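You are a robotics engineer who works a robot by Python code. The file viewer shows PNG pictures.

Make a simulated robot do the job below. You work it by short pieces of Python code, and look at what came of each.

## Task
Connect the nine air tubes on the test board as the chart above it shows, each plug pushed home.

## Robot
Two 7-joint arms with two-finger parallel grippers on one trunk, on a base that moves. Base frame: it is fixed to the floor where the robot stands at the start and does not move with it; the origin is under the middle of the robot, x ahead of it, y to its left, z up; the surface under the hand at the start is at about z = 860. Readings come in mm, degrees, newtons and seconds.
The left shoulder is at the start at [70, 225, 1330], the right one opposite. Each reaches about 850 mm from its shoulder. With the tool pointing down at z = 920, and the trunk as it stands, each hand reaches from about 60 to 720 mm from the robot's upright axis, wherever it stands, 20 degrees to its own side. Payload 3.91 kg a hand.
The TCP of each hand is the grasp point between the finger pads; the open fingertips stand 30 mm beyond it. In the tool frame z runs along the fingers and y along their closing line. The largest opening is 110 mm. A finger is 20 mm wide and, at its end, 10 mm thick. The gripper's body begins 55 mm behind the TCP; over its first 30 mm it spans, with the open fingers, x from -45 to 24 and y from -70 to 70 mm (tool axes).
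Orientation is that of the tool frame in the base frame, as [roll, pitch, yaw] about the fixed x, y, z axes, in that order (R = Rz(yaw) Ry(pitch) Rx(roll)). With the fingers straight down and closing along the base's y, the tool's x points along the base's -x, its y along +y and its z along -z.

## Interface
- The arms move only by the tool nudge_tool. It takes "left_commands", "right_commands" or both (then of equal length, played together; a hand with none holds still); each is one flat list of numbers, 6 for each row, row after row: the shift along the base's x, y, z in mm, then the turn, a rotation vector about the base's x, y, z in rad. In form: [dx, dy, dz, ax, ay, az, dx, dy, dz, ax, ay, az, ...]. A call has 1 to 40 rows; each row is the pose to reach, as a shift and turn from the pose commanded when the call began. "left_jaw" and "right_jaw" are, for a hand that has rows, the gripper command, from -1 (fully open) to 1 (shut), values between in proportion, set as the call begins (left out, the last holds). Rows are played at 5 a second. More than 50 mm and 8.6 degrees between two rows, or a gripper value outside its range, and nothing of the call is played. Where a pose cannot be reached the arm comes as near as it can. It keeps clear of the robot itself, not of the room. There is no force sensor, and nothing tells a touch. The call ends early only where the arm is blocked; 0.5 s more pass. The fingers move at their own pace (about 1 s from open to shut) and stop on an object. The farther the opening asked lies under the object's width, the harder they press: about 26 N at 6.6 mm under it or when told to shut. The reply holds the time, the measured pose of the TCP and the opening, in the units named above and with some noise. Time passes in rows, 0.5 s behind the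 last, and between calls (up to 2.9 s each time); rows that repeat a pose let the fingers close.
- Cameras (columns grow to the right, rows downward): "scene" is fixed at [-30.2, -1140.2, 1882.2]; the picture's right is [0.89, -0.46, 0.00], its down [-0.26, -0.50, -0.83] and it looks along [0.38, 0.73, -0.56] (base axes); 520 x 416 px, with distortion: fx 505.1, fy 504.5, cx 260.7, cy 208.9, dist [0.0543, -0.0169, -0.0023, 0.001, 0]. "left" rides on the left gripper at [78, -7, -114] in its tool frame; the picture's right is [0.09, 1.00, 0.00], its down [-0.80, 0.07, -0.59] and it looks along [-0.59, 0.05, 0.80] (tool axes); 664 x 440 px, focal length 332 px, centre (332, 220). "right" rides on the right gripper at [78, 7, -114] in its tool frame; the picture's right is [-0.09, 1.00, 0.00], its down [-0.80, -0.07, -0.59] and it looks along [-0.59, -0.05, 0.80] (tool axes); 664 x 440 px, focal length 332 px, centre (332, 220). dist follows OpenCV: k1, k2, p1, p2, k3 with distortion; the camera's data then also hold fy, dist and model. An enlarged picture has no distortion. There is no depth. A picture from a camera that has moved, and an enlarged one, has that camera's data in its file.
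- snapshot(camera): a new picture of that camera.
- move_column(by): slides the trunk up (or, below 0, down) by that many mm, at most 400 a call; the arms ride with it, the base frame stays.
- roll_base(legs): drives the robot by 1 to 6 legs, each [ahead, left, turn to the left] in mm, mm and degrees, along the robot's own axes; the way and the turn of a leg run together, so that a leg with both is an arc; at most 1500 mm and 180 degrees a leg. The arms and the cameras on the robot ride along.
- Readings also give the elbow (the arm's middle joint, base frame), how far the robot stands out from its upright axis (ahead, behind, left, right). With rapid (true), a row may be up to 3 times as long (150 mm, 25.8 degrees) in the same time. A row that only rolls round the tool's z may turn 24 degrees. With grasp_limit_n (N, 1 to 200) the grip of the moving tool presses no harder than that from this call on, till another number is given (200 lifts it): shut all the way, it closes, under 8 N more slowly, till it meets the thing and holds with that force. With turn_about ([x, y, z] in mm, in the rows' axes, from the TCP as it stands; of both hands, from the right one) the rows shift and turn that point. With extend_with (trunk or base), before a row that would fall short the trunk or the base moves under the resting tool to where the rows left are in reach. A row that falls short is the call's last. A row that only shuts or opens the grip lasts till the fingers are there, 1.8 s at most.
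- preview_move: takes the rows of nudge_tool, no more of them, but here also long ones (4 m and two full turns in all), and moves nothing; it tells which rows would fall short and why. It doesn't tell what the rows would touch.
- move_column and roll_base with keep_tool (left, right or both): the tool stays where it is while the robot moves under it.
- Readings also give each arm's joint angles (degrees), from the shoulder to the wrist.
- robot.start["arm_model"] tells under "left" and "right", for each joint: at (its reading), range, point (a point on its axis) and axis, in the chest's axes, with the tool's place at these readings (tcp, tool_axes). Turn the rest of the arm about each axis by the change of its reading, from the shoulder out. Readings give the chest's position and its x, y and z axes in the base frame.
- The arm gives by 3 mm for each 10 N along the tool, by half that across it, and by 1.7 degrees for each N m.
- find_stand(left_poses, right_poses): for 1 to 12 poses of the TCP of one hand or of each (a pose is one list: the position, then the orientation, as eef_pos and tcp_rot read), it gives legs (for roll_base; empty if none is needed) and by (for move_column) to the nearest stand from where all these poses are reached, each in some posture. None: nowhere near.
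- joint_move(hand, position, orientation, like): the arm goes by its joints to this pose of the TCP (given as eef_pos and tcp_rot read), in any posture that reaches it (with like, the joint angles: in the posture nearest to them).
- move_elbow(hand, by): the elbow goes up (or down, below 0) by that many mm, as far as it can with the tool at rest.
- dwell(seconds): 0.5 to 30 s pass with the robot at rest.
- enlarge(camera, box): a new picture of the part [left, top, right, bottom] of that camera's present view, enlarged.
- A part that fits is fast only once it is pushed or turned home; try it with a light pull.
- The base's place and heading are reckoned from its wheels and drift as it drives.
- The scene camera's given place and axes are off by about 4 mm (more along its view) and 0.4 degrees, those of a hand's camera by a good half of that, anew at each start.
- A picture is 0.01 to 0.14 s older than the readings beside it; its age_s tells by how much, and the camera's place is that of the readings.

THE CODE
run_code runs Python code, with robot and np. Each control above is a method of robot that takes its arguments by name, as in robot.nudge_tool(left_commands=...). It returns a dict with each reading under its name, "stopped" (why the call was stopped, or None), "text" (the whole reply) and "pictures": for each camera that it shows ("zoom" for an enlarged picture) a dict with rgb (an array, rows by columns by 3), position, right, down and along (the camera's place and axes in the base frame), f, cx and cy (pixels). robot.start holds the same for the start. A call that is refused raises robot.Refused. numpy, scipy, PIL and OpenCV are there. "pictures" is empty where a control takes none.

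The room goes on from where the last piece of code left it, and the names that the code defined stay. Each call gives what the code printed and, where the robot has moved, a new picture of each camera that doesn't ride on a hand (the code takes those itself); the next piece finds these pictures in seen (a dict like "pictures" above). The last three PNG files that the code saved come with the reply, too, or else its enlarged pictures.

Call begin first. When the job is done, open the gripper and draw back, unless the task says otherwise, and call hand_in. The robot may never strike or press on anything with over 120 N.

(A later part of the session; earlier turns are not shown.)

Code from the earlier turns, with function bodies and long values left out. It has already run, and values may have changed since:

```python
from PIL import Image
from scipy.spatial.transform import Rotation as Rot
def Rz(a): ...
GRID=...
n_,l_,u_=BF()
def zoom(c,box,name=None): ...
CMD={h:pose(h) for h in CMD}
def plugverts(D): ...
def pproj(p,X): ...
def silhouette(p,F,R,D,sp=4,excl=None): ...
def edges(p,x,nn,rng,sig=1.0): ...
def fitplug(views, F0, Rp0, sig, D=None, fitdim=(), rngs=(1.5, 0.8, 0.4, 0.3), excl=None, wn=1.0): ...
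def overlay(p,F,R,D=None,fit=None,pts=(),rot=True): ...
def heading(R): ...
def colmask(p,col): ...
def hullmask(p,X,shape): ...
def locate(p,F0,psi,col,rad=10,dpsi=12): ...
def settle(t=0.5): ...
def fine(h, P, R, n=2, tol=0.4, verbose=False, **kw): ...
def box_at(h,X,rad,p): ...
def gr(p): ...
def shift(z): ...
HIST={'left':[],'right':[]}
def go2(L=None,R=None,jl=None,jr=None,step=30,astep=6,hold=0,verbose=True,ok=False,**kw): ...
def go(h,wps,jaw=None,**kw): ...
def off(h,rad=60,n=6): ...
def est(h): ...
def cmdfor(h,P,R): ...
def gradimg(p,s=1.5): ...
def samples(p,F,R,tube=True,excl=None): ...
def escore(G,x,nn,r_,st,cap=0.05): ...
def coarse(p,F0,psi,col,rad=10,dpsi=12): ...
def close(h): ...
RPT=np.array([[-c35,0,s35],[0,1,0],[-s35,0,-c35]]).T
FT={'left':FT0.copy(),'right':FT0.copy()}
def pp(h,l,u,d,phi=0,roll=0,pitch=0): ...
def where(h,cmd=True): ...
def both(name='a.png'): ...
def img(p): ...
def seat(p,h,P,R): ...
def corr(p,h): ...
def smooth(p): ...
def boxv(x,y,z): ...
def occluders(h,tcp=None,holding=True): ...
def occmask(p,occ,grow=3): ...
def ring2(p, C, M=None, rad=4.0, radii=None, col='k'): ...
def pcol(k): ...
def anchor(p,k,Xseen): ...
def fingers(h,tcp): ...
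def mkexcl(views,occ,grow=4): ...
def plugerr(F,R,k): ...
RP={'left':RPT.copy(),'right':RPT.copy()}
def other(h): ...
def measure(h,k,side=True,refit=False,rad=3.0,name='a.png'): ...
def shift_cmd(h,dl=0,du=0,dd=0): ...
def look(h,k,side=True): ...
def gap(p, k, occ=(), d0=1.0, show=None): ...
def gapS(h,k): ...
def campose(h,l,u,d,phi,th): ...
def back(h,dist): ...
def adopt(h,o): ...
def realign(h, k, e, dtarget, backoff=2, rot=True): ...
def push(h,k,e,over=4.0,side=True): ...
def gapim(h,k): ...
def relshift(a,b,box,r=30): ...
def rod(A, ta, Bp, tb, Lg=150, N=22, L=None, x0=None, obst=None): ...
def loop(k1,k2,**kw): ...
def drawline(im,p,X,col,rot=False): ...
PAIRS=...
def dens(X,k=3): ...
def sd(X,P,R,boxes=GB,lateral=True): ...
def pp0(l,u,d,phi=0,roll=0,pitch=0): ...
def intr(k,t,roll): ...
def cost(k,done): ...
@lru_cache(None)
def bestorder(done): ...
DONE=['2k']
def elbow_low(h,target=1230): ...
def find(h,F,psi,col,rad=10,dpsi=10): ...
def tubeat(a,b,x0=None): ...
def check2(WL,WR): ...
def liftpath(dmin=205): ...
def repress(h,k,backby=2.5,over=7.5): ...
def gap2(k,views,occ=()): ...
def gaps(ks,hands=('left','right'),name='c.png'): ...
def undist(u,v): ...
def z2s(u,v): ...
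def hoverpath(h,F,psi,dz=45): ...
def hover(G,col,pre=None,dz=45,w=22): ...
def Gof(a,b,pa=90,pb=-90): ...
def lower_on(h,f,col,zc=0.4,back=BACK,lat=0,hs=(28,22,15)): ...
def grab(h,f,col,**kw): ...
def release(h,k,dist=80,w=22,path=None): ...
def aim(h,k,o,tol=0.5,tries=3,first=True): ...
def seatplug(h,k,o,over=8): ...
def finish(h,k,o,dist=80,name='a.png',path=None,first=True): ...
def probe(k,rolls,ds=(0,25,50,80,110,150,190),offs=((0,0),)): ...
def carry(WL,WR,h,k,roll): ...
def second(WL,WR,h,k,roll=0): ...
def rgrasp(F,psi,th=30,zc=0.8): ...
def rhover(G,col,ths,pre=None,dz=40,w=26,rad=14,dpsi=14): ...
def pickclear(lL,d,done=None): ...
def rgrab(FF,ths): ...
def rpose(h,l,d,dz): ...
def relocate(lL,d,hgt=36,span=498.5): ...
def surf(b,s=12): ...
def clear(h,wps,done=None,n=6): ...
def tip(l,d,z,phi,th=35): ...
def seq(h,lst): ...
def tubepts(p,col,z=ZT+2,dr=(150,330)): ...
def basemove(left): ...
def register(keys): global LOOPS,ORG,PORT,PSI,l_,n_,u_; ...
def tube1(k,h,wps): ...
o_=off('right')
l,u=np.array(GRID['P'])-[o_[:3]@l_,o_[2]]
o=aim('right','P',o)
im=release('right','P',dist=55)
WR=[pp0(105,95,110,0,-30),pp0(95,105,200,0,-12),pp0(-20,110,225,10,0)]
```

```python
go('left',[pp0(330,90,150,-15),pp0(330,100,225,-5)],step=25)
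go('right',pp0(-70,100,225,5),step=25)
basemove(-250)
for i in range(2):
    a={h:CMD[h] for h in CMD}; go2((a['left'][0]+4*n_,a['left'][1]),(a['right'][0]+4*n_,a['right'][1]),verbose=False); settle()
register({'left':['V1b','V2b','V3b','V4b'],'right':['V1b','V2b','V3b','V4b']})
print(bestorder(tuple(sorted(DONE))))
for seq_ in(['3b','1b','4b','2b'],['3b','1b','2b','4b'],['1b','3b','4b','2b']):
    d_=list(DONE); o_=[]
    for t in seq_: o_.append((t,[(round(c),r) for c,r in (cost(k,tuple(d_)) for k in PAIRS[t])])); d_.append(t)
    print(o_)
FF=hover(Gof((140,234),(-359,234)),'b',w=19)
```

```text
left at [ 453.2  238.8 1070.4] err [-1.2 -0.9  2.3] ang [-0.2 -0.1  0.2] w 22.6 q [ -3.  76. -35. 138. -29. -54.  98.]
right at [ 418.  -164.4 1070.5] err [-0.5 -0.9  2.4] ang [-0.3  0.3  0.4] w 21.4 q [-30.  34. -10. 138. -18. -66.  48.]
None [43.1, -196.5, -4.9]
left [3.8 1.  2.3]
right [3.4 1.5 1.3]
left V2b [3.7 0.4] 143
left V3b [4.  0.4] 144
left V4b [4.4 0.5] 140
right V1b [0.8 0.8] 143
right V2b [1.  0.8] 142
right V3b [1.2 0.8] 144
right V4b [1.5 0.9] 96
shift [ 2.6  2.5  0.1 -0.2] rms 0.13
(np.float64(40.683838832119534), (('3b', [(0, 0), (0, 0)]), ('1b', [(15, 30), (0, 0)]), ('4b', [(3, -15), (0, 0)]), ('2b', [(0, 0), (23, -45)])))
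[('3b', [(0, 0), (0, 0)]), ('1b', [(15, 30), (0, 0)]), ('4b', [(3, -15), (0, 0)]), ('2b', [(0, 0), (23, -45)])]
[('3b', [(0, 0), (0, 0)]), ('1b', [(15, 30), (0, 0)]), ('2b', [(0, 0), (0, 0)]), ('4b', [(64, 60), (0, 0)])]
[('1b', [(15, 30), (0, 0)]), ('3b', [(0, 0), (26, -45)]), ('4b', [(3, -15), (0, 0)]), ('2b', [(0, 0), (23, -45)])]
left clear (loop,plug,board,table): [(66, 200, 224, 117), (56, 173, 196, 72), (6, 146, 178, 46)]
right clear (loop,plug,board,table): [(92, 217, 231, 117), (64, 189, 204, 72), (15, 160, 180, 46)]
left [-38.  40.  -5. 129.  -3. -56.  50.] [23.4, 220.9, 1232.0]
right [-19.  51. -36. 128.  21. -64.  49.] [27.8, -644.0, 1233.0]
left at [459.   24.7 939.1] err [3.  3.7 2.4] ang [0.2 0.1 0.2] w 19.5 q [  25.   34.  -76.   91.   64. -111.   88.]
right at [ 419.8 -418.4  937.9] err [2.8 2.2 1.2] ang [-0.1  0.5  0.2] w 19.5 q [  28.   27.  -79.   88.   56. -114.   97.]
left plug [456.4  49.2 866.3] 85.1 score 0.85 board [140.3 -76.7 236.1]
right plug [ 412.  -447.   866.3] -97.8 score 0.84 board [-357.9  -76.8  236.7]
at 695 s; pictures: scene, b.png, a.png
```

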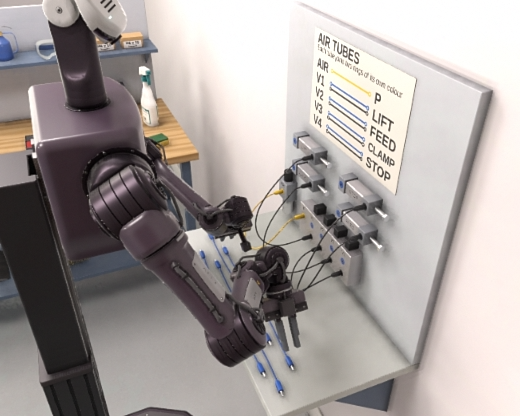

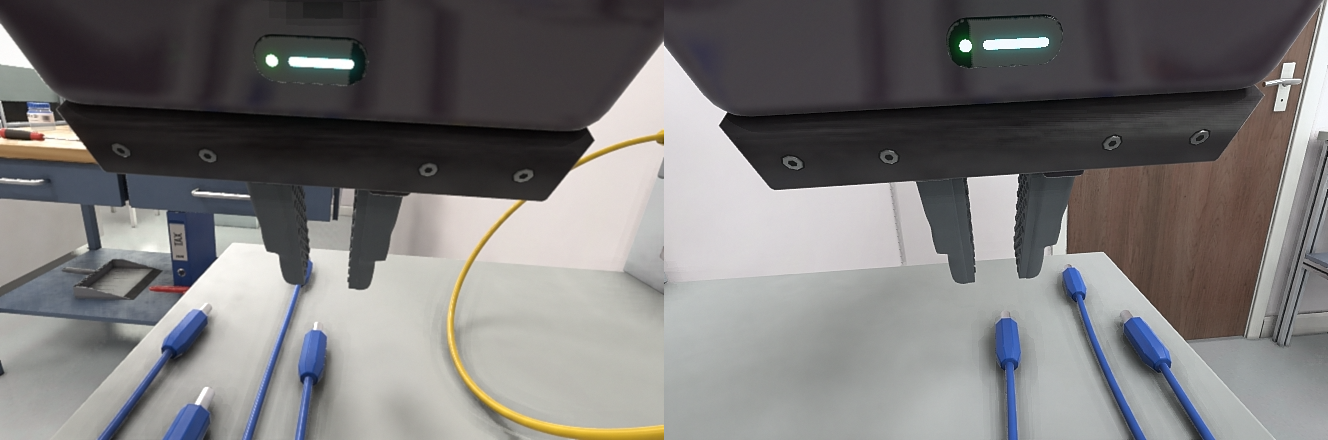

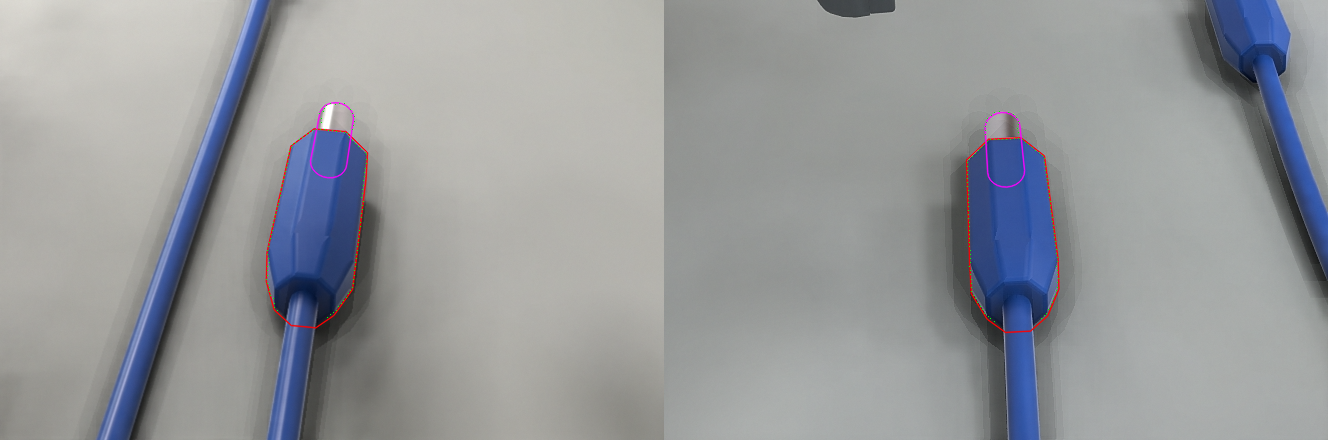

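```python
def resync(h,d):
    d=np.array(d,float); CMD[h]=(CMD[h][0]+d,CMD[h][1]); HIST[h]=[(P+d,R,e-d,ea) for P,R,e,ea in HIST[h]]
resync('left',[3,3.5,0]); resync('right',[2.8,2.5,0])
ims=[grab('left',FF['left'],'b',lat=-2.3),grab('right',FF['right'],'b')]
Image.fromarray(np.vstack(ims)).save('a.png')
WL,WR=liftpath(dmin=250)
WL+=[pp('left',100,85,225,25),pp('left',140,130,210,-10),pp('left',150,135,180,-25),pp('left',155,130,150,-30)]
WR+=[pp('right',-285,75,235,-25),pp('right',-150,85,205,0),pp('right',-120,70,130,0),pp('right',-120,47,55,0)]
okk=check2(WL,WR)
```

```text
left plug [455.9  48.5 866.3] 85.0 score 0.91
left at [455.1  19.9 892. ] err [0.2 0.6 3.1] ang [ 0.  -0.1  0.5] w 19.5 q [  18.   27.  -69.   81.   65. -102.   84.]
left at [454.4  18.9 891.3] err [-0.5 -0.4  2.4] ang [-0.1  0.1 -0. ] w 11.4 q [  18.   27.  -69.   81.   65. -101.   84.]
right plug [ 412.2 -446.8  866.3] -98.4 score 0.76
right at [ 417.  -416.8  891.6] err [0.4 0.1 2.4] ang [-0.1  0.4  0.4] w 19.5 q [  22.   20.  -73.   77.   58. -107.   96.]
right at [ 417.6 -419.   892.3] err [ 1.  -2.1  3.1] ang [0.2 0.2 0.4] w 11.3 q [  22.   20.  -73.   77.   58. -106.   96.]
chord,height,loop,hands [(432, 1, 80, 89), (429, 7, 97, 85), (412, 45, 113, 83), (359, 91, 101, 144), (298, 108, 113, 183), (293, 101, 93, 176), (315, 94, 33, 196)]
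left clear (loop,plug,board,table): [(16, 147, 179, 0), (12, 148, 180, 14), (20, 157, 184, 54), (48, 180, 202, 108), (76, 196, 210, 170), (106, 177, 175, 208), (109, 148, 144, 207)]
right clear (loop,plug,board,table): [(17, 155, 175, 0), (18, 158, 177, 15), (28, 170, 192, 54), (53, 180, 204, 107), (54, 198, 209, 154), (66, 126, 134, 147), (47, 56, 59, 124)]
at 709 s; pictures: scene, a.png
```

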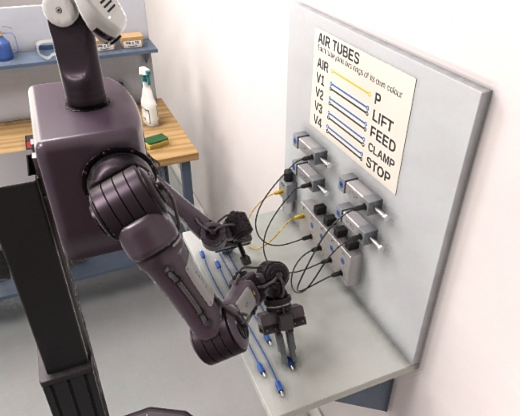

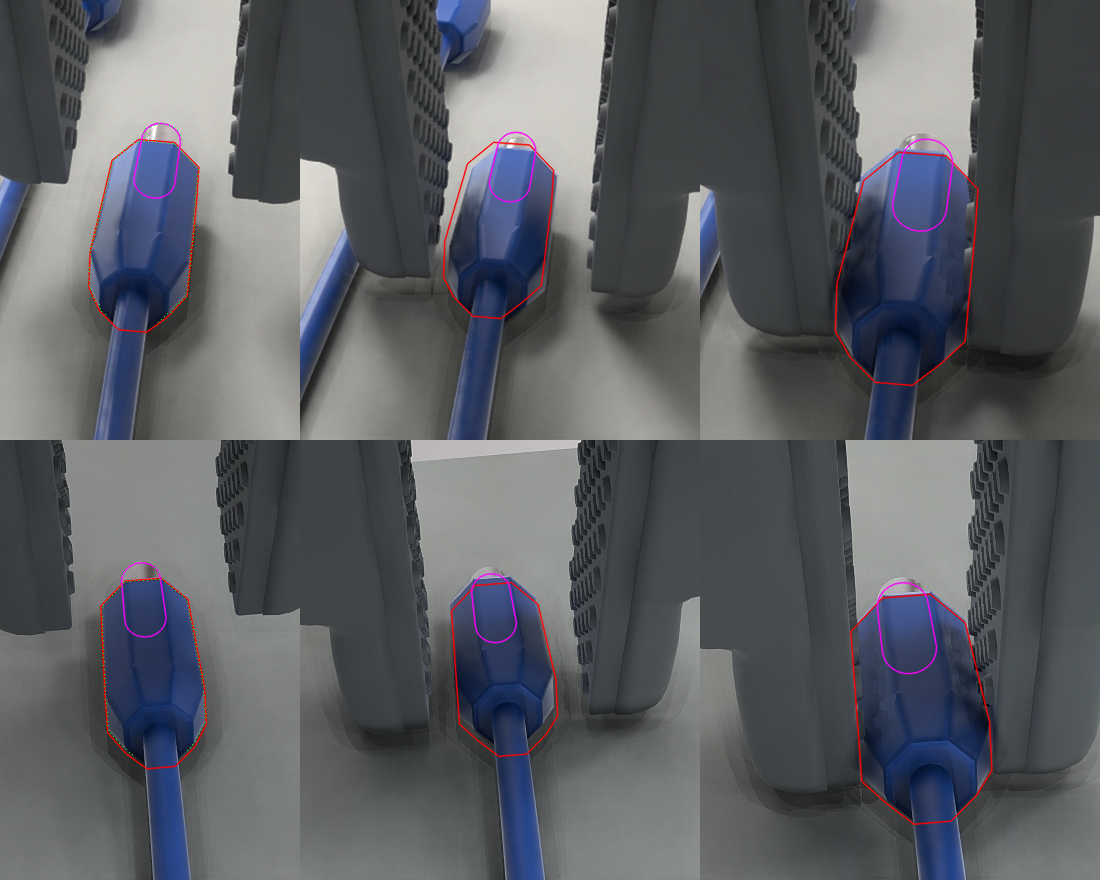

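```python
assert okk
o=carry(WL,WR,'right','V3b',0)
```

```text
left at [ 519.5   73.3 1100.6] err [0.1 0.2 2.5] ang [-0.1 -0.   0.1] w 11.4 q [-14.  55.  12. 119. -66. -22.  67.]
right at [ 586.8 -222.9 1017.2] err [2.1 0.6 2.1] ang [0.1 0.2 0.4] w 11.3 q [ 23.   9. -55.  89.  16. -73.  40.]
right at [ 615.2 -227.3 1010.4] err [ 0.7 -0.5  2.5] ang [0.1 0.1 0.2] w 11.3 q [ 24.   6. -51.  82.  13. -70.  39.]
V3b own [-1.5  0.2 24.2  0.3 -0.1] n=46 shift [-1.4  0.3] | fit [-1.74  0.46 22.88 -0.03  0.93] x [ 1.29 -0.2  -0.01 -0.15 -1.07 -0.3 ] cost 0.43
at 723 s; pictures: scene, b.png, c.png, a.png
```

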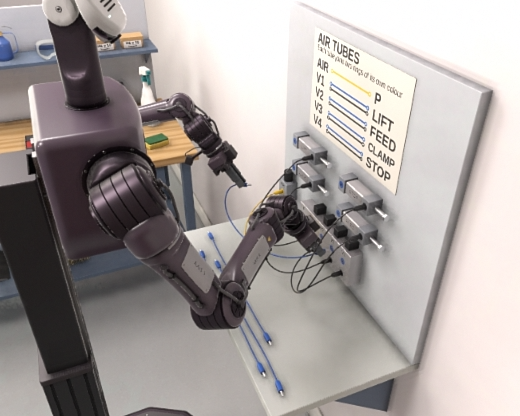

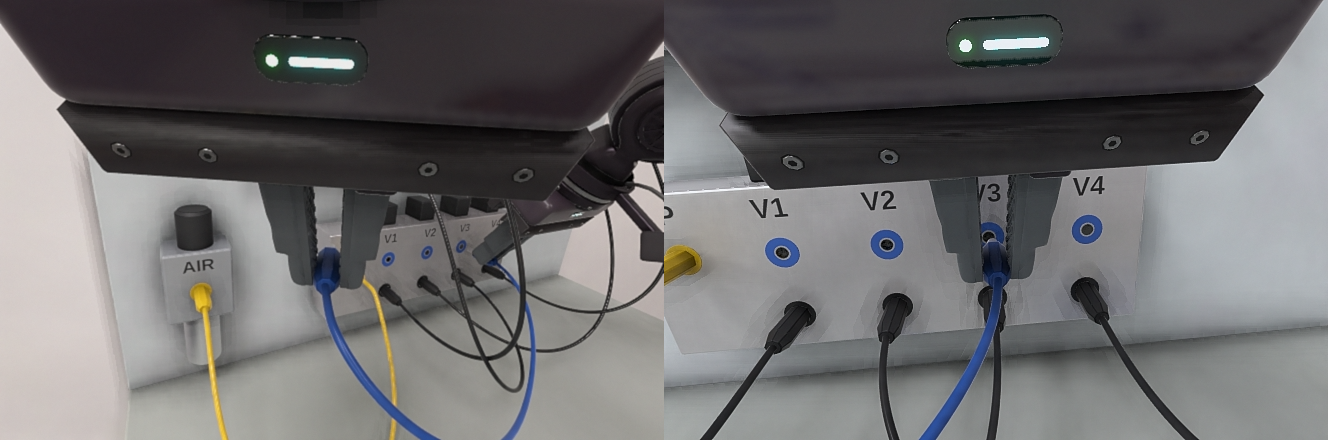

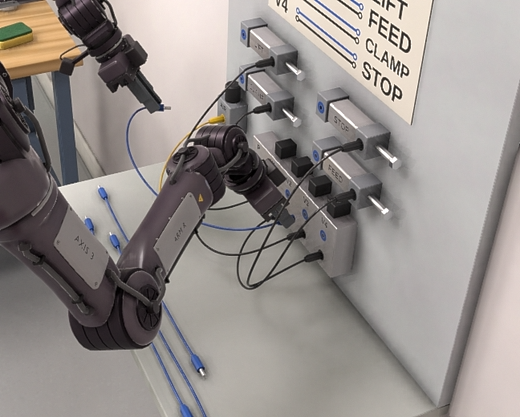

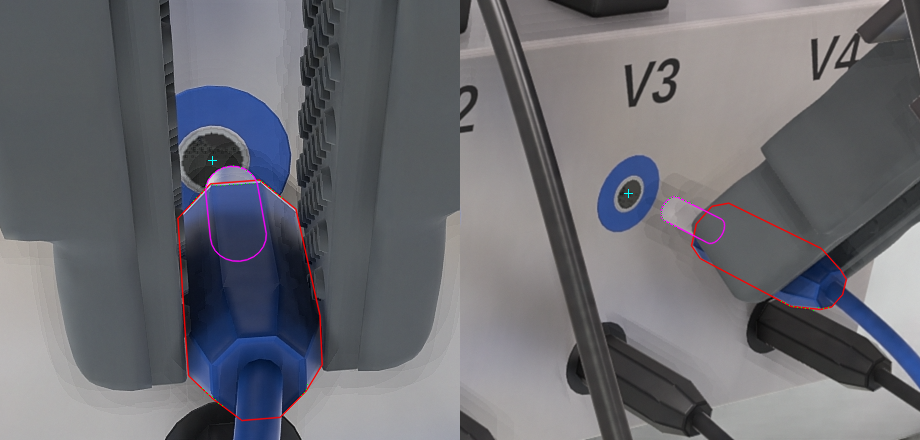

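```python
finish('right','V3b',o,dist=70)
```

```text
V3b own [-0.5  0.3 16.9 -0.   0.1] n=44 shift [-1.4  0.8] | fit [-0.51  0.07 16.09  0.09  0.37] x [ 0.79 -0.01 -0.31 -0.1  -0.27  0.1 ] cost 0.20
V3b own [-0.1  0.2 17.3  0.1  0.4] n=47 shift [-0.8  0.7] | fit [-0.1   0.16 17.27  0.08  0.39] x [ 0.04 -0.   -0.01 -0.1   0.04  0.  ] cost 0.17
V3b short of home by reading (7 before, push, push, pull): [7.8, -1.6, -1.7, -1.3]
V3b GAP -0.18 coarse 0.0 -9 0.71 rings [45] [ 0.18 -0.   -0.02 -1.31 -0.07 -0.29]
at 740 s; pictures: scene, a.png
```

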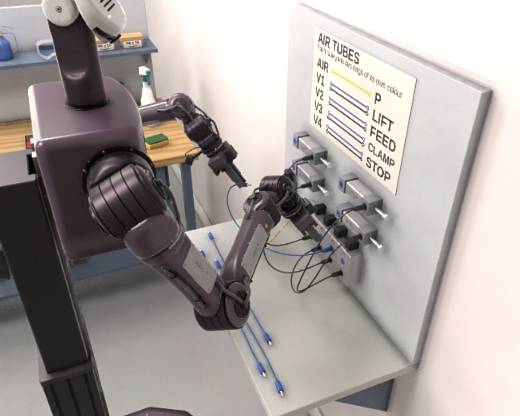

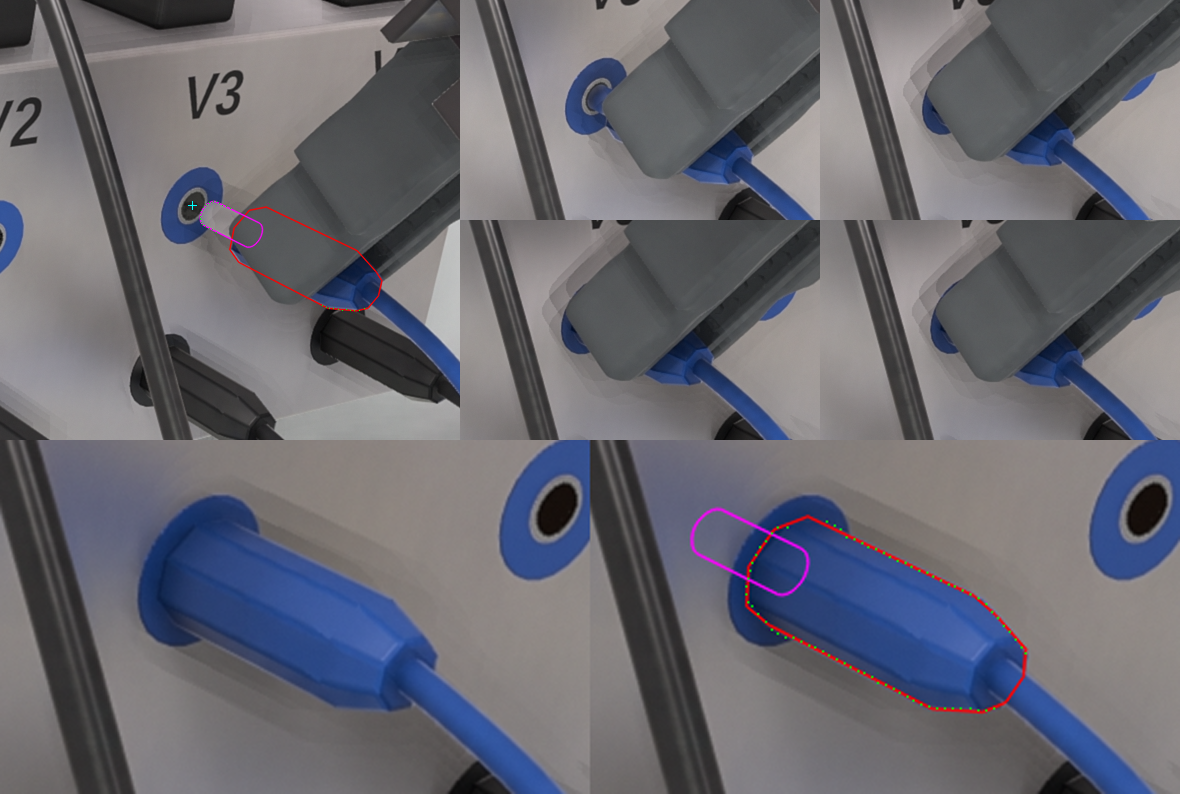

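```python
WR=[pp0(-118,150,70,5),pp0(-105,200,85,20),campose('right',-190,255,205,40,45)]
WL=[pp('left',150,150,120,-20),pp('left',140,165,85,-8),pp('left',135,170,45,0)]
tube1('V3b','left',WL)
o=second(WL,WR,'left','CLAMPb')
zoom('scene',[190,120,420,370],'c.png');
```

```text
chord,height,d of lowest,loop [(322, 100, 145, 3), (303, 96, 146, 4), (288, 92, 142, 5)]
left clear (loop,plug,board,table): [(96, 144, 117, 211), (70, 104, 86, 230), (53, 63, 49, 243)]
right clear (loop,plug,board,table): [(66, 81, 50, 184), (68, 88, 72, 236), (62, 89, 61, 278)]
left at [ 618.3   28.1 1139.5] err [ 1.2 -1.6  1.4] ang [ 0.1 -0.2  0.1] w 11.3 q [ 29.  50. -24. 109. -74. -48. 108.]
right at [ 575.9 -209.1 1175.6] err [ 0.9 -0.4  2.2] ang [-0.3 -0.1  0.3] w 22.3 q [ 17.  -6. -14. 106. -66. -72.  45.]
left at [ 637.3   29.2 1140.4] err [ 0.2 -0.2  1.8] ang [ 0.1 -0.2  0. ] w 11.3 q [ 32.  48. -25. 104. -73. -48. 105.]
CLAMPb own [-0.   2.2 24.2 -0.   0.2] n=42 shift [-0.9  1.6] | fit [ 0.2   1.94 21.61  0.17  1.73] x [ 2.57  0.17 -0.57 -0.3  -1.54  0.18] cost 0.49
at 747 s; pictures: scene, b.png, a.png, c.png
```

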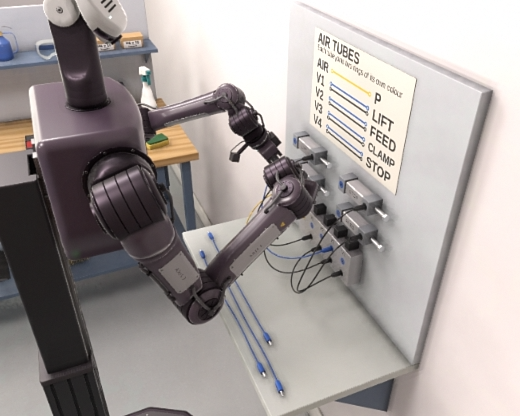

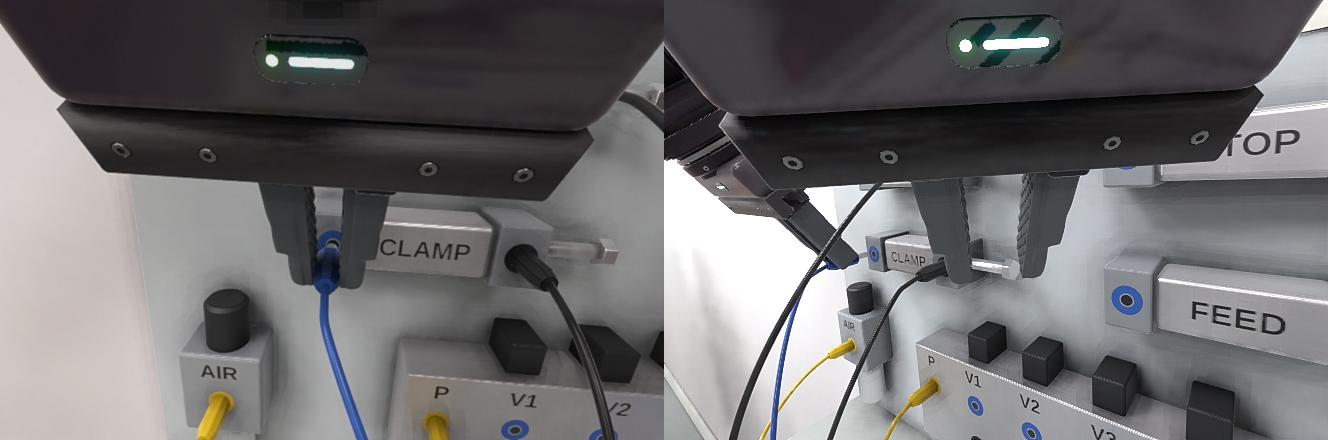

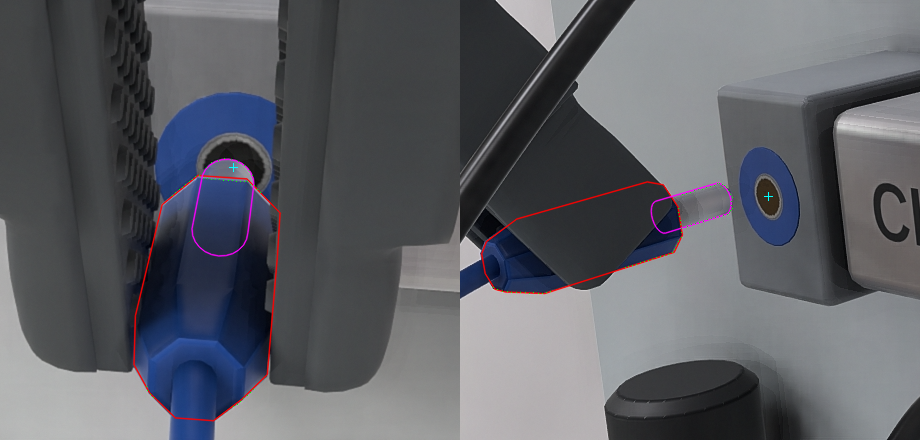

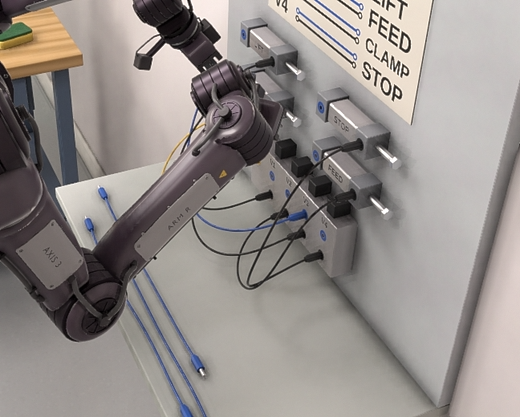

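```python
finish('left','CLAMPb',o,dist=55)
DONE.append('3b')
probe('V1b',[25,35,45],offs=((0,0),(-40,35),(-50,55)))
```

```text
CLAMPb own [ 0.6 -0.7 17.1  0.1 -0. ] n=42 shift [-0.4  0.7] | fit [ 0.54 -0.4  17.6   0.06 -0.06] x [-0.54 -0.04  0.28  0.27  0.04 -0.04] cost 0.30
CLAMPb own [ 0.2  0.3 16.9  0.1 -0.1] n=40 shift [-0.6  1. ] | fit [ 0.27  0.   16.19  0.17 -0.09] x [ 0.71  0.01 -0.31 -0.01  0.01  0.11] cost 0.34
CLAMPb short of home by reading (7 before, push, push, pull): [8.1, -1.0, -1.0, -0.7]
CLAMPb GAP 0.08 coarse 0.0 0 0.86 rings [16] [-0.08 -0.03 -0.11 -0.54 -0.23 -0.31]
V1b 25 (0, 0) [8, 3, 7, 1, 3, -2, 20]
V1b 25 (-40, 35) [8, 3, 18, 19, 39, 49, 75]
V1b 25 (-50, 55) [8, 3, 21, 24, 48, 64, 95]
V1b 35 (0, 0) [22, 14, 19, 12, 11, -3, 20]
V1b 35 (-40, 35) [22, 14, 30, 32, 40, 51, 76]
V1b 35 (-50, 55) [22, 14, 34, 38, 49, 65, 90]
V1b 45 (0, 0) [22, 19, 26, 24, 9, 0, 20]
V1b 45 (-40, 35) [22, 19, 37, 39, 39, 52, 78]
V1b 45 (-50, 55) [22, 19, 41, 46, 51, 66, 79]
at 763 s; pictures: scene, a.png
```

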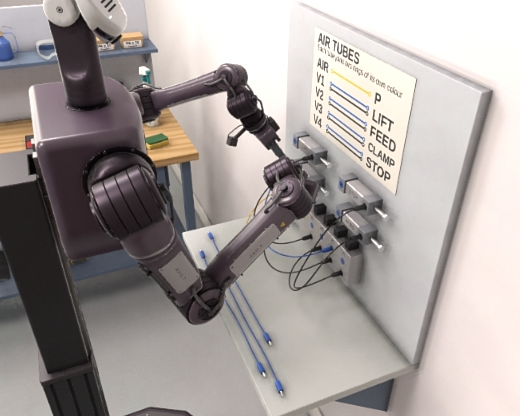

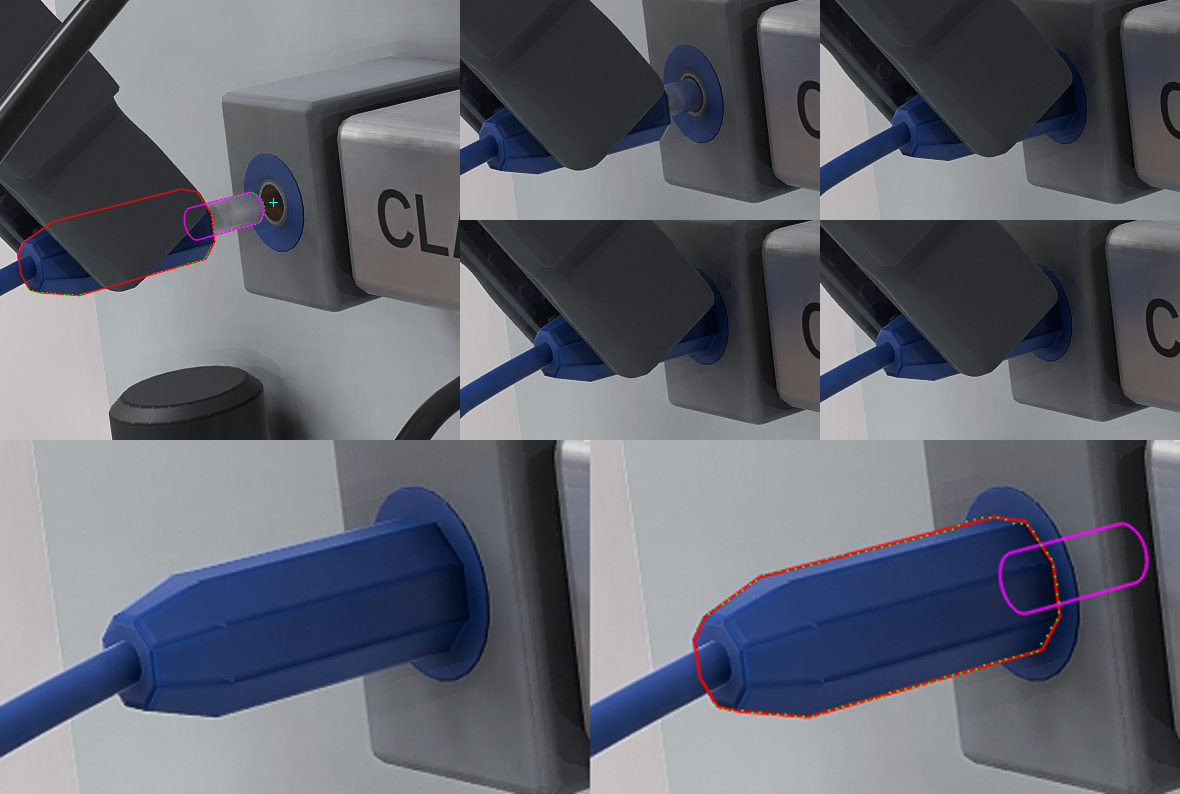

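```python
pre={'left':[pp0(180,230,110,-5),pp0(235,150,210,0)],'right':[pp0(-110,225,160,20),pp0(-280,190,230,10)]}
FF=hover(Gof((232,253),(-268,254)),'b',pre=pre,dz={'left':45,'right':30},w=22)
```

```text
left clear (loop,plug,board,table): [(46, 50, 49, 296), (96, 115, 131, 227), (129, 195, 216, 117), (108, 191, 215, 72), (50, 166, 197, 46)]
right clear (loop,plug,board,table): [(69, 100, 76, 288), (72, 159, 167, 267), (85, 204, 229, 117), (52, 201, 219, 72), (28, 167, 198, 31)]
right hand would fall short: row 8 (row 8: joint 4, 5 at its end (1 is at the shoulder); short by 16.0 mm and 1.0 degrees; another posture of the arm reaches the last pose; with extend_with the robot looks for a place from which the rows are in reach)
Traceback (most recent call last):
  File "code110", line 3, in <module>
    FF=hover(Gof((232,253),(-268,254)),'b',pre=pre,dz={'left':45,'right':30},w=22)
  File "code70", line 10, in hover
    assert go2(a,b,preview=True,step=45,astep=8)
           ~~~^^^^^^^^^^^^^^^^^^^^^^^^^^^^^^^^^^
AssertionError
at 763 s; pictures: scene
```

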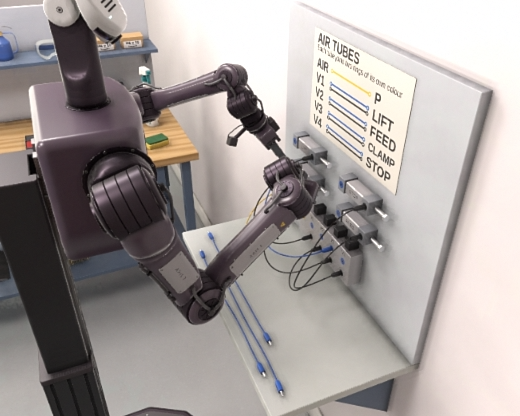

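```python
pre={'left':[pp0(180,230,110,-5),pp0(235,150,210,0)],'right':[pp0(-105,150,120,15),pp0(-140,85,215,10)]}
FF=hover(Gof((232,253),(-268,254)),'b',pre=pre,dz={'left':45,'right':30},w=22)
```

```text
left clear (loop,plug,board,table): [(46, 50, 49, 296), (96, 115, 131, 227), (129, 195, 216, 117), (108, 191, 215, 72), (50, 166, 197, 46)]
right clear (loop,plug,board,table): [(64, 96, 70, 227), (82, 136, 133, 162), (51, 197, 217, 117), (52, 201, 219, 72), (28, 167, 198, 31)]
left [  62.   93. -114.  126.   -4.  -39.   99.] [158.5, 323.3, 1412.6]
right [-21.  51. -34. 129.  20. -64.  49.] [19.4, -643.5, 1234.2]
left at [445.8 114.  939.7] err [ 0.6 -0.3  3. ] ang [ 0.1 -0.   0.1] w 22.5 q [  -5.   28.  -13.   99.  -51. -100.  156.]
right at [ 406.6 -328.7  924.2] err [ 1.5 -0.5  2.5] ang [0.2 0.2 0.6] w 22.3 q [  27.   15.  -82.   82.   48. -115.  110.]
left plug [444.4 143.6 866.3] 84.6 score 0.9 board [233.3 -76.7 256.4]
right plug [ 400.7 -355.9  866.3] -95.0 score 0.93 board [-268.1  -76.7  255.9]
at 777 s; pictures: scene, b.png, a.png
```

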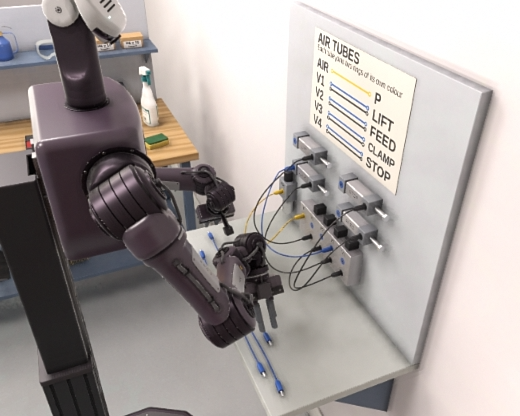

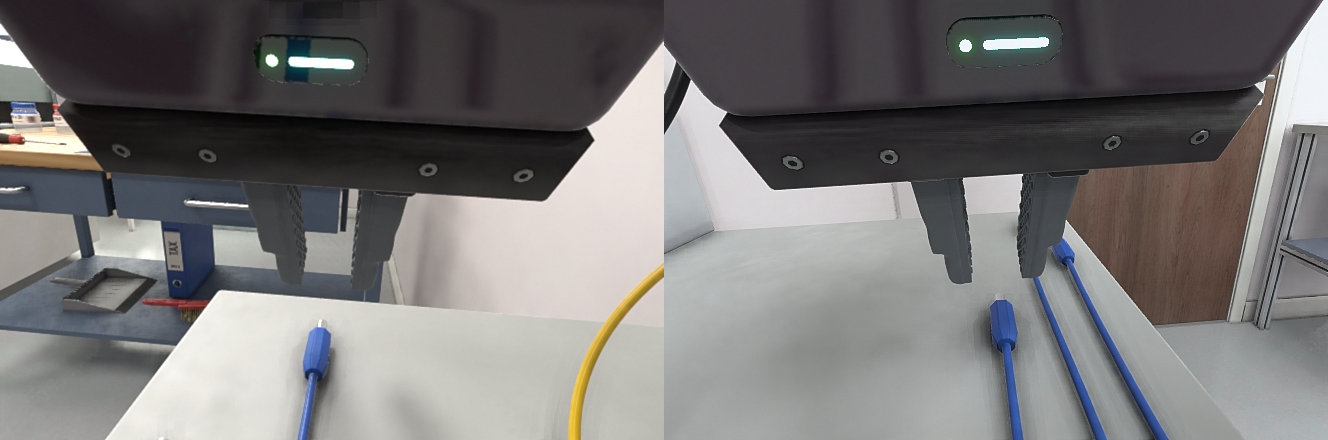

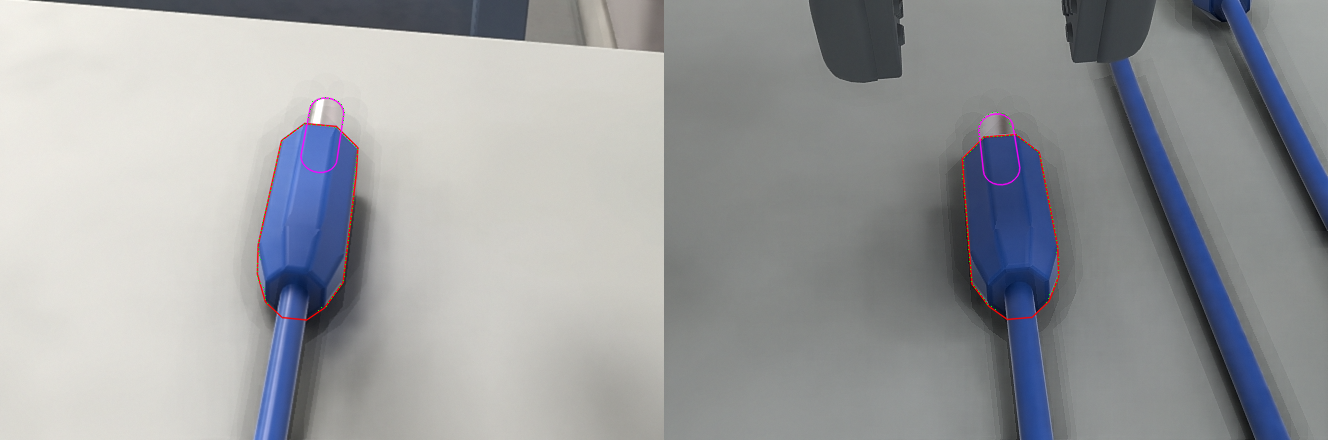

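```python
ims=[grab('left',FF['left'],'b'),grab('right',FF['right'],'b',lat=-0.7,hs=(25,20,15))]
Image.fromarray(np.vstack(ims)).save('a.png')
a,b=where('left'),where('right'); print(a,b)
WL=[pp('left',a[0]-2,a[1]+10,a[2],a[3]),pp('left',a[0]-4,-36,a[2],85),pp('left',212,15,250,60)]
WR=[pp('right',b[0]+2,b[1]+10,b[2],b[3]),pp('right',b[0]+3,-38,b[2],-81),pp('right',-250,8,250,-55)]
WL+=[pp('left',190,85,225,25),pp('left',225,130,200,-10),pp('left',245,135,165,-28),pp('left',262,120,115,-35)]
WR+=[pp('right',-200,75,235,-25,10),pp('right',-85,110,205,0,28),pp('right',-48,88,130,0,35),pp('right',-12,55,55,0,35)]
okk=check2(WL,WR)
```

```text
left plug [444.9 142.6 866.3] 84.7 score 0.95
left at [441.8 112.4 890.6] err [ 0.1 -0.4  2.4] ang [0.  0.3 0.5] w 22.5 q [ -1.  35. -27.  92. -37. -91. 154.]
left at [442.3 111.6 889.4] err [ 0.6 -1.2  1.2] ang [ 0.1 -0.2 -0. ] w 11.6 q [ -1.  35. -28.  92. -36. -91. 155.]
right plug [ 401.4 -354.3  866.3] -94.9 score 0.94
right at [ 404.2 -325.7  891.5] err [ 0.3 -0.9  2.8] ang [-0.  -0.1  0.3] w 22.3 q [  24.   11.  -79.   74.   49. -109.  109.]
right at [ 403.9 -325.3  891.8] err [ 0.  -0.5  3.1] ang [-0.1  0.   0.3] w 11.6 q [  24.   11.  -80.   74.   49. -109.  109.]
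[231.8 -79.9 256.1  89.4] [-266.3  -79.3  255.6  -90.3]
chord,height,loop,hands [(434, 1, 108, 91), (431, 7, 114, 87), (411, 38, 117, 88), (364, 94, 113, 180), (315, 129, 127, 242), (312, 121, 56, 249), (303, 91, 11, 244)]
left clear (loop,plug,board,table): [(44, 169, 200, -1), (48, 169, 201, 13), (74, 174, 204, 50), (110, 186, 215, 104), (124, 191, 201, 170), (135, 168, 163, 208), (118, 129, 116, 197)]
right clear (loop,plug,board,table): [(32, 167, 199, 0), (33, 169, 201, 13), (36, 186, 206, 47), (67, 204, 221, 96), (77, 188, 209, 154), (54, 120, 134, 155), (31, 58, 59, 122)]
at 790 s; pictures: scene, a.png
```

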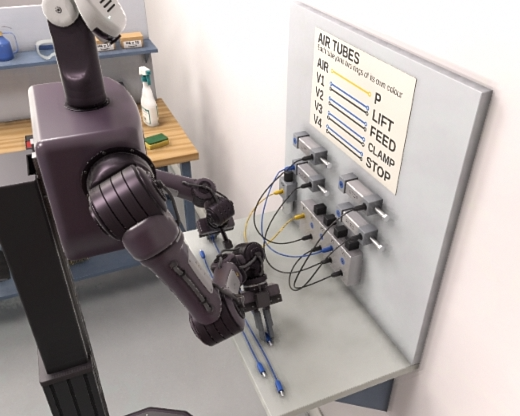

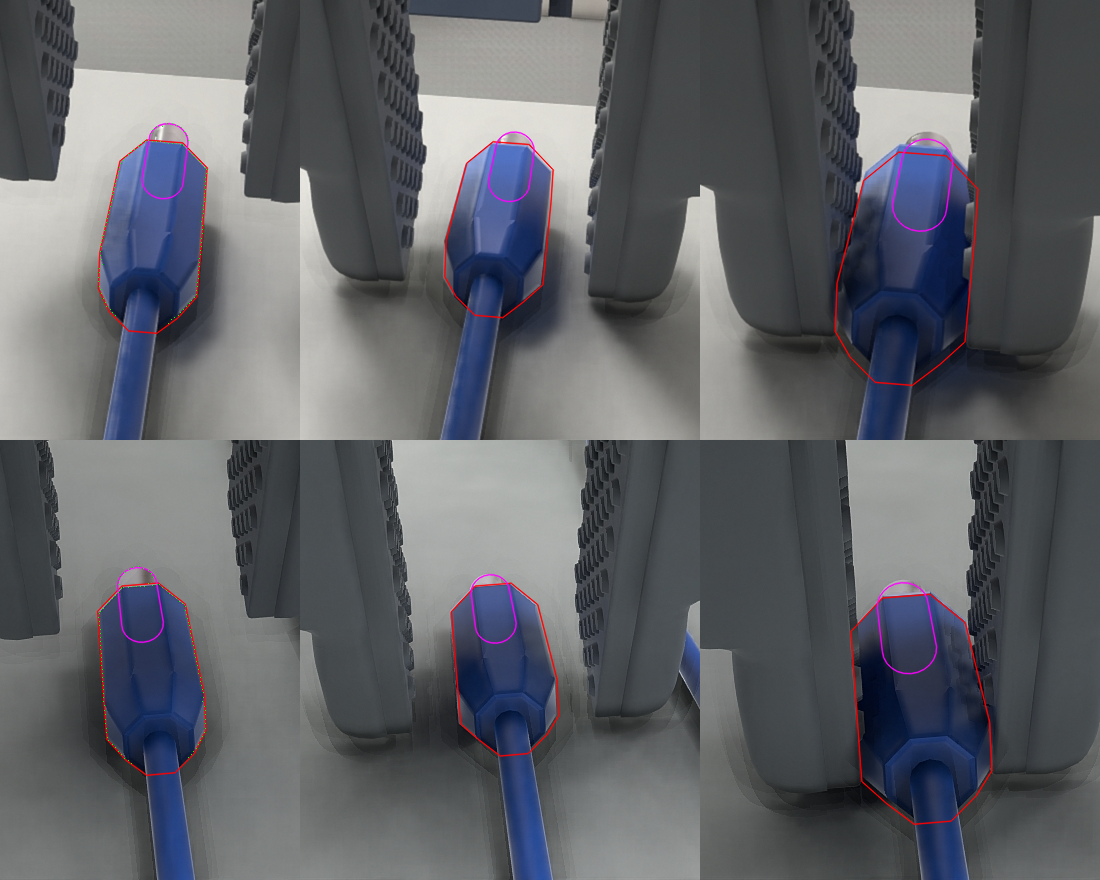

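```python
assert okk
FT['left']=FT['left']+0.8*RPT[:,2]+1.0*RPT[:,0]
o=carry(WL,WR,'right','V1b',35)
```

```text
left at [ 565.5  178.1 1089.3] err [ 0.2 -0.5  1.2] ang [-0.4 -0.1  0.3] w 11.6 q [-33. 113. -10. 103.  -7.  16.  85.]
right at [ 594.4 -129.1 1020.7] err [1.5 1.1 2.2] ang [-0.4 -0.2  0.2] w 11.6 q [ 17.   4. -44.  85. -11. -46.  72.]
right at [ 624.6 -123.  1005.4] err [ 0.8 -0.9  2. ] ang [-0.4 -0.2  0.2] w 11.6 q [ 22.   0. -44.  75. -11. -42.  70.]
V1b own [-2.9  0.6 24.4  0.2  0.2] n=37 shift [-1.7  0.7] | fit [-3.91  1.74 23.06 -2.06  3.4 ] x [ 1.35 -0.15  0.7   1.21 -3.89  0.01] cost 0.58
at 803 s; pictures: scene, b.png, c.png, a.png
```

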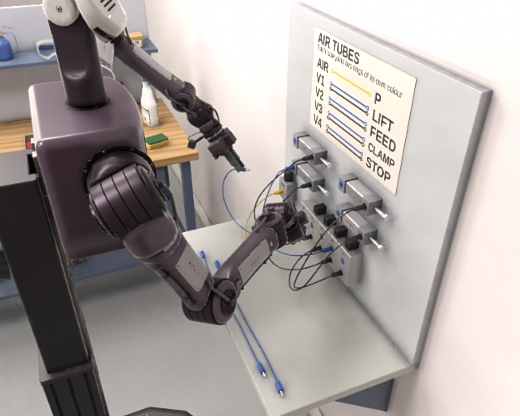

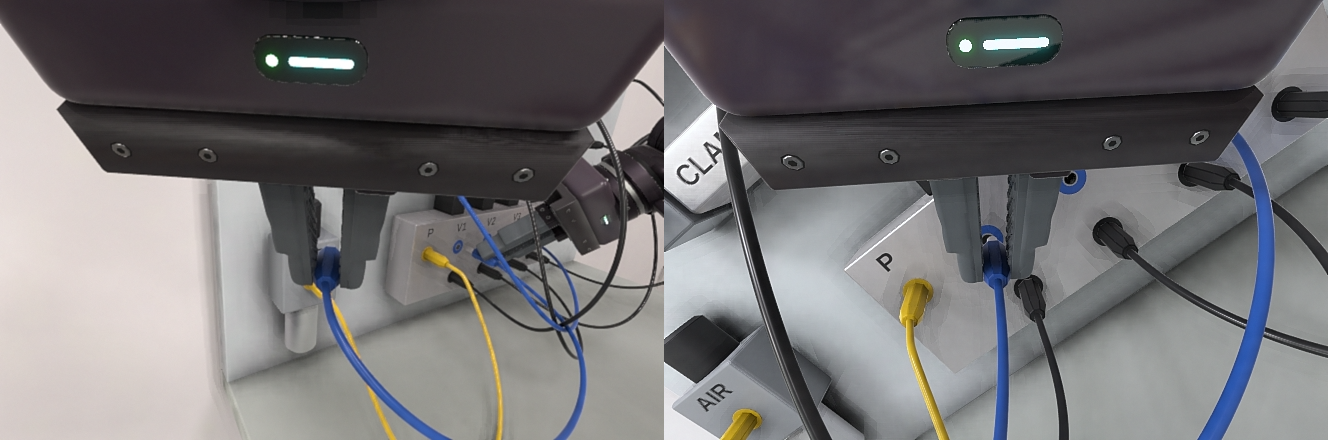

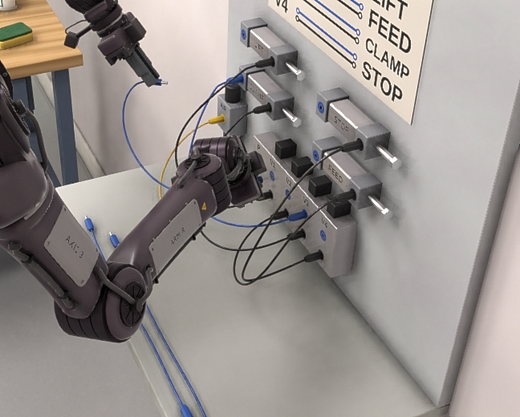

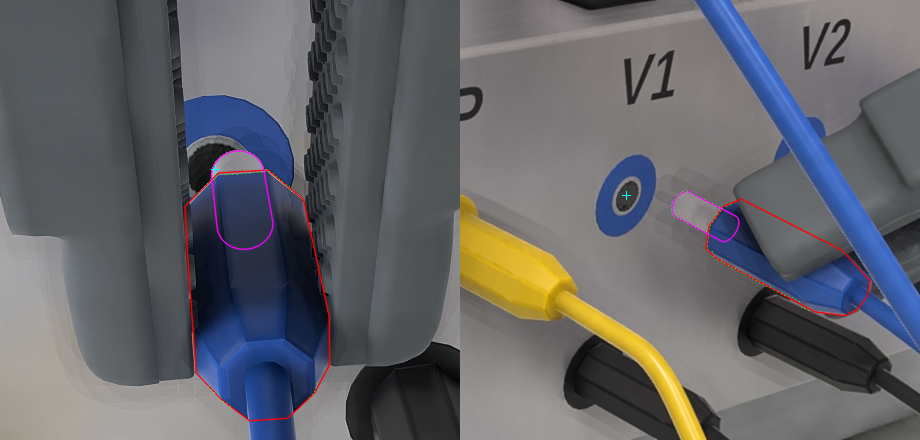

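```python
def realign(h,k,e,dtarget,backoff=2,rot=True):
    P,R=CMD[h]; tip_=P+R@(FT[h]+12*RP[h][:,0])
    dR=Rot.from_rotvec(np.radians(e[4])*l_).as_matrix()@Rz(-e[3]*(1 if abs(e[3])>0.8 else 0.5)) if rot else np.eye(3)
    R2=dR@R; P2=tip_+dR@(P-tip_)-e[0]*l_-e[1]*u_
    start=max(e[2]+backoff,dtarget+7)
    go(h,[(P2-(start-e[2])*n_,R2),(P2-(dtarget-e[2])*n_,R2)],step=2.5,hold=1,verbose=False); settle()
finish('right','V1b',o,dist=70)
```

```text
V1b own [ 0.3  0.1 17.4  0.1  0. ] n=58 shift [-1.3  0.6] | fit [ 0.24  0.12 17.58  0.04  0.09] x [-0.23 -0.    0.06  0.89 -0.09  0.04] cost 0.52
V1b short of home by reading (7 before, push, push, pull): [7.7, 0.2, 0.1, 0.5]
V1b GAP -0.07 coarse 0.0 -18 0.62 rings [24] [ 0.07 -0.16  0.15  0.24 -0.46 -0.62]
at 817 s; pictures: scene, a.png
```

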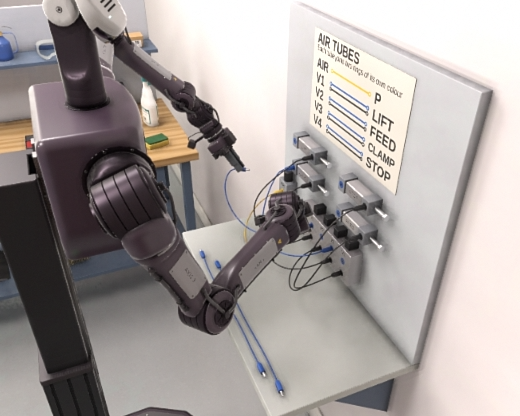

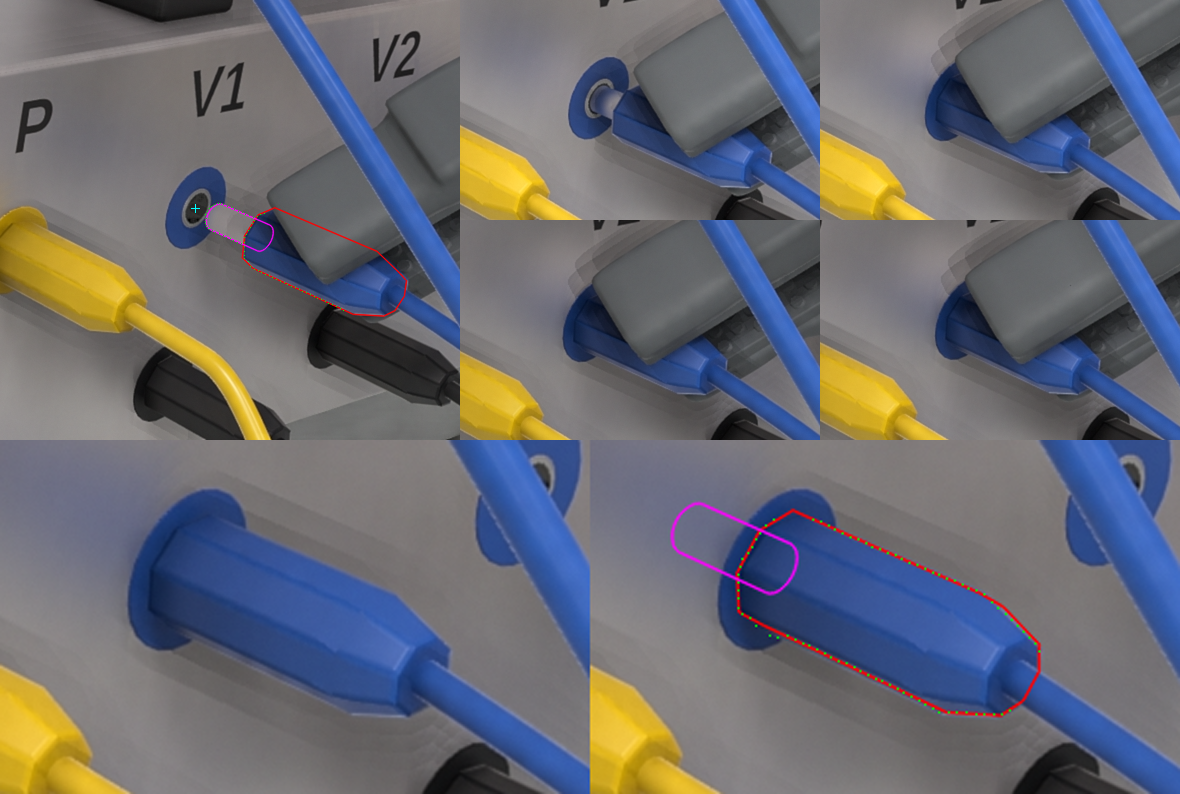

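```python
print(where('right'))
WR=[pp0(-75,150,70,5,20),pp0(-100,260,85,22),campose('right',-190,345,205,40,45)]
WL=[pp('left',215,185,115,-22),pp('left',165,240,95,-10),pp('left',135,260,45,0)]
tube1('V1b','left',WL)
o=second(WL,WR,'left','LIFTb')
zoom('scene',[190,120,420,370],'c.png');
```

```text
[-32.7  88.5  36.2   2.1]
chord,height,d of lowest,loop [(290, 99, 153, 20), (277, 110, 117, 5), (260, 112, 118, 1)]
left clear (loop,plug,board,table): [(93, 114, 115, 208), (84, 99, 99, 271), (84, 85, 50, 320)]
right clear (loop,plug,board,table): [(53, 72, 45, 167), (78, 94, 73, 240), (108, 116, 64, 343)]
left at [ 617.6   30.7 1230.8] err [1.5 0.9 3.5] ang [-0.2 -0.1 -0.1] w 11.6 q [-36. 131.  27. 118. -40.  -9. 148.]
right at [ 576.3 -208.8 1265.5] err [ 1.3 -0.1  2.1] ang [-0.2  0.2  0.2] w 22.6 q [ 88.  33. -80. 111. -60. -25. 119.]
left at [ 637.    27.6 1227.5] err [1.1 0.7 1.8] ang [-0.2 -0.1 -0.1] w 11.6 q [-41. 131.  32. 113. -42.  -8. 146.]
LIFTb own [-1.7 -0.3 23.6 -0.1  0.1] n=66 shift [-1.2  0.2] | fit [-1.67 -1.33 21.99 -0.09  0.02] x [ 1.65  0.04 -1.    0.02  0.05 -0.01] cost 0.21
at 825 s; pictures: scene, b.png, a.png, c.png
```

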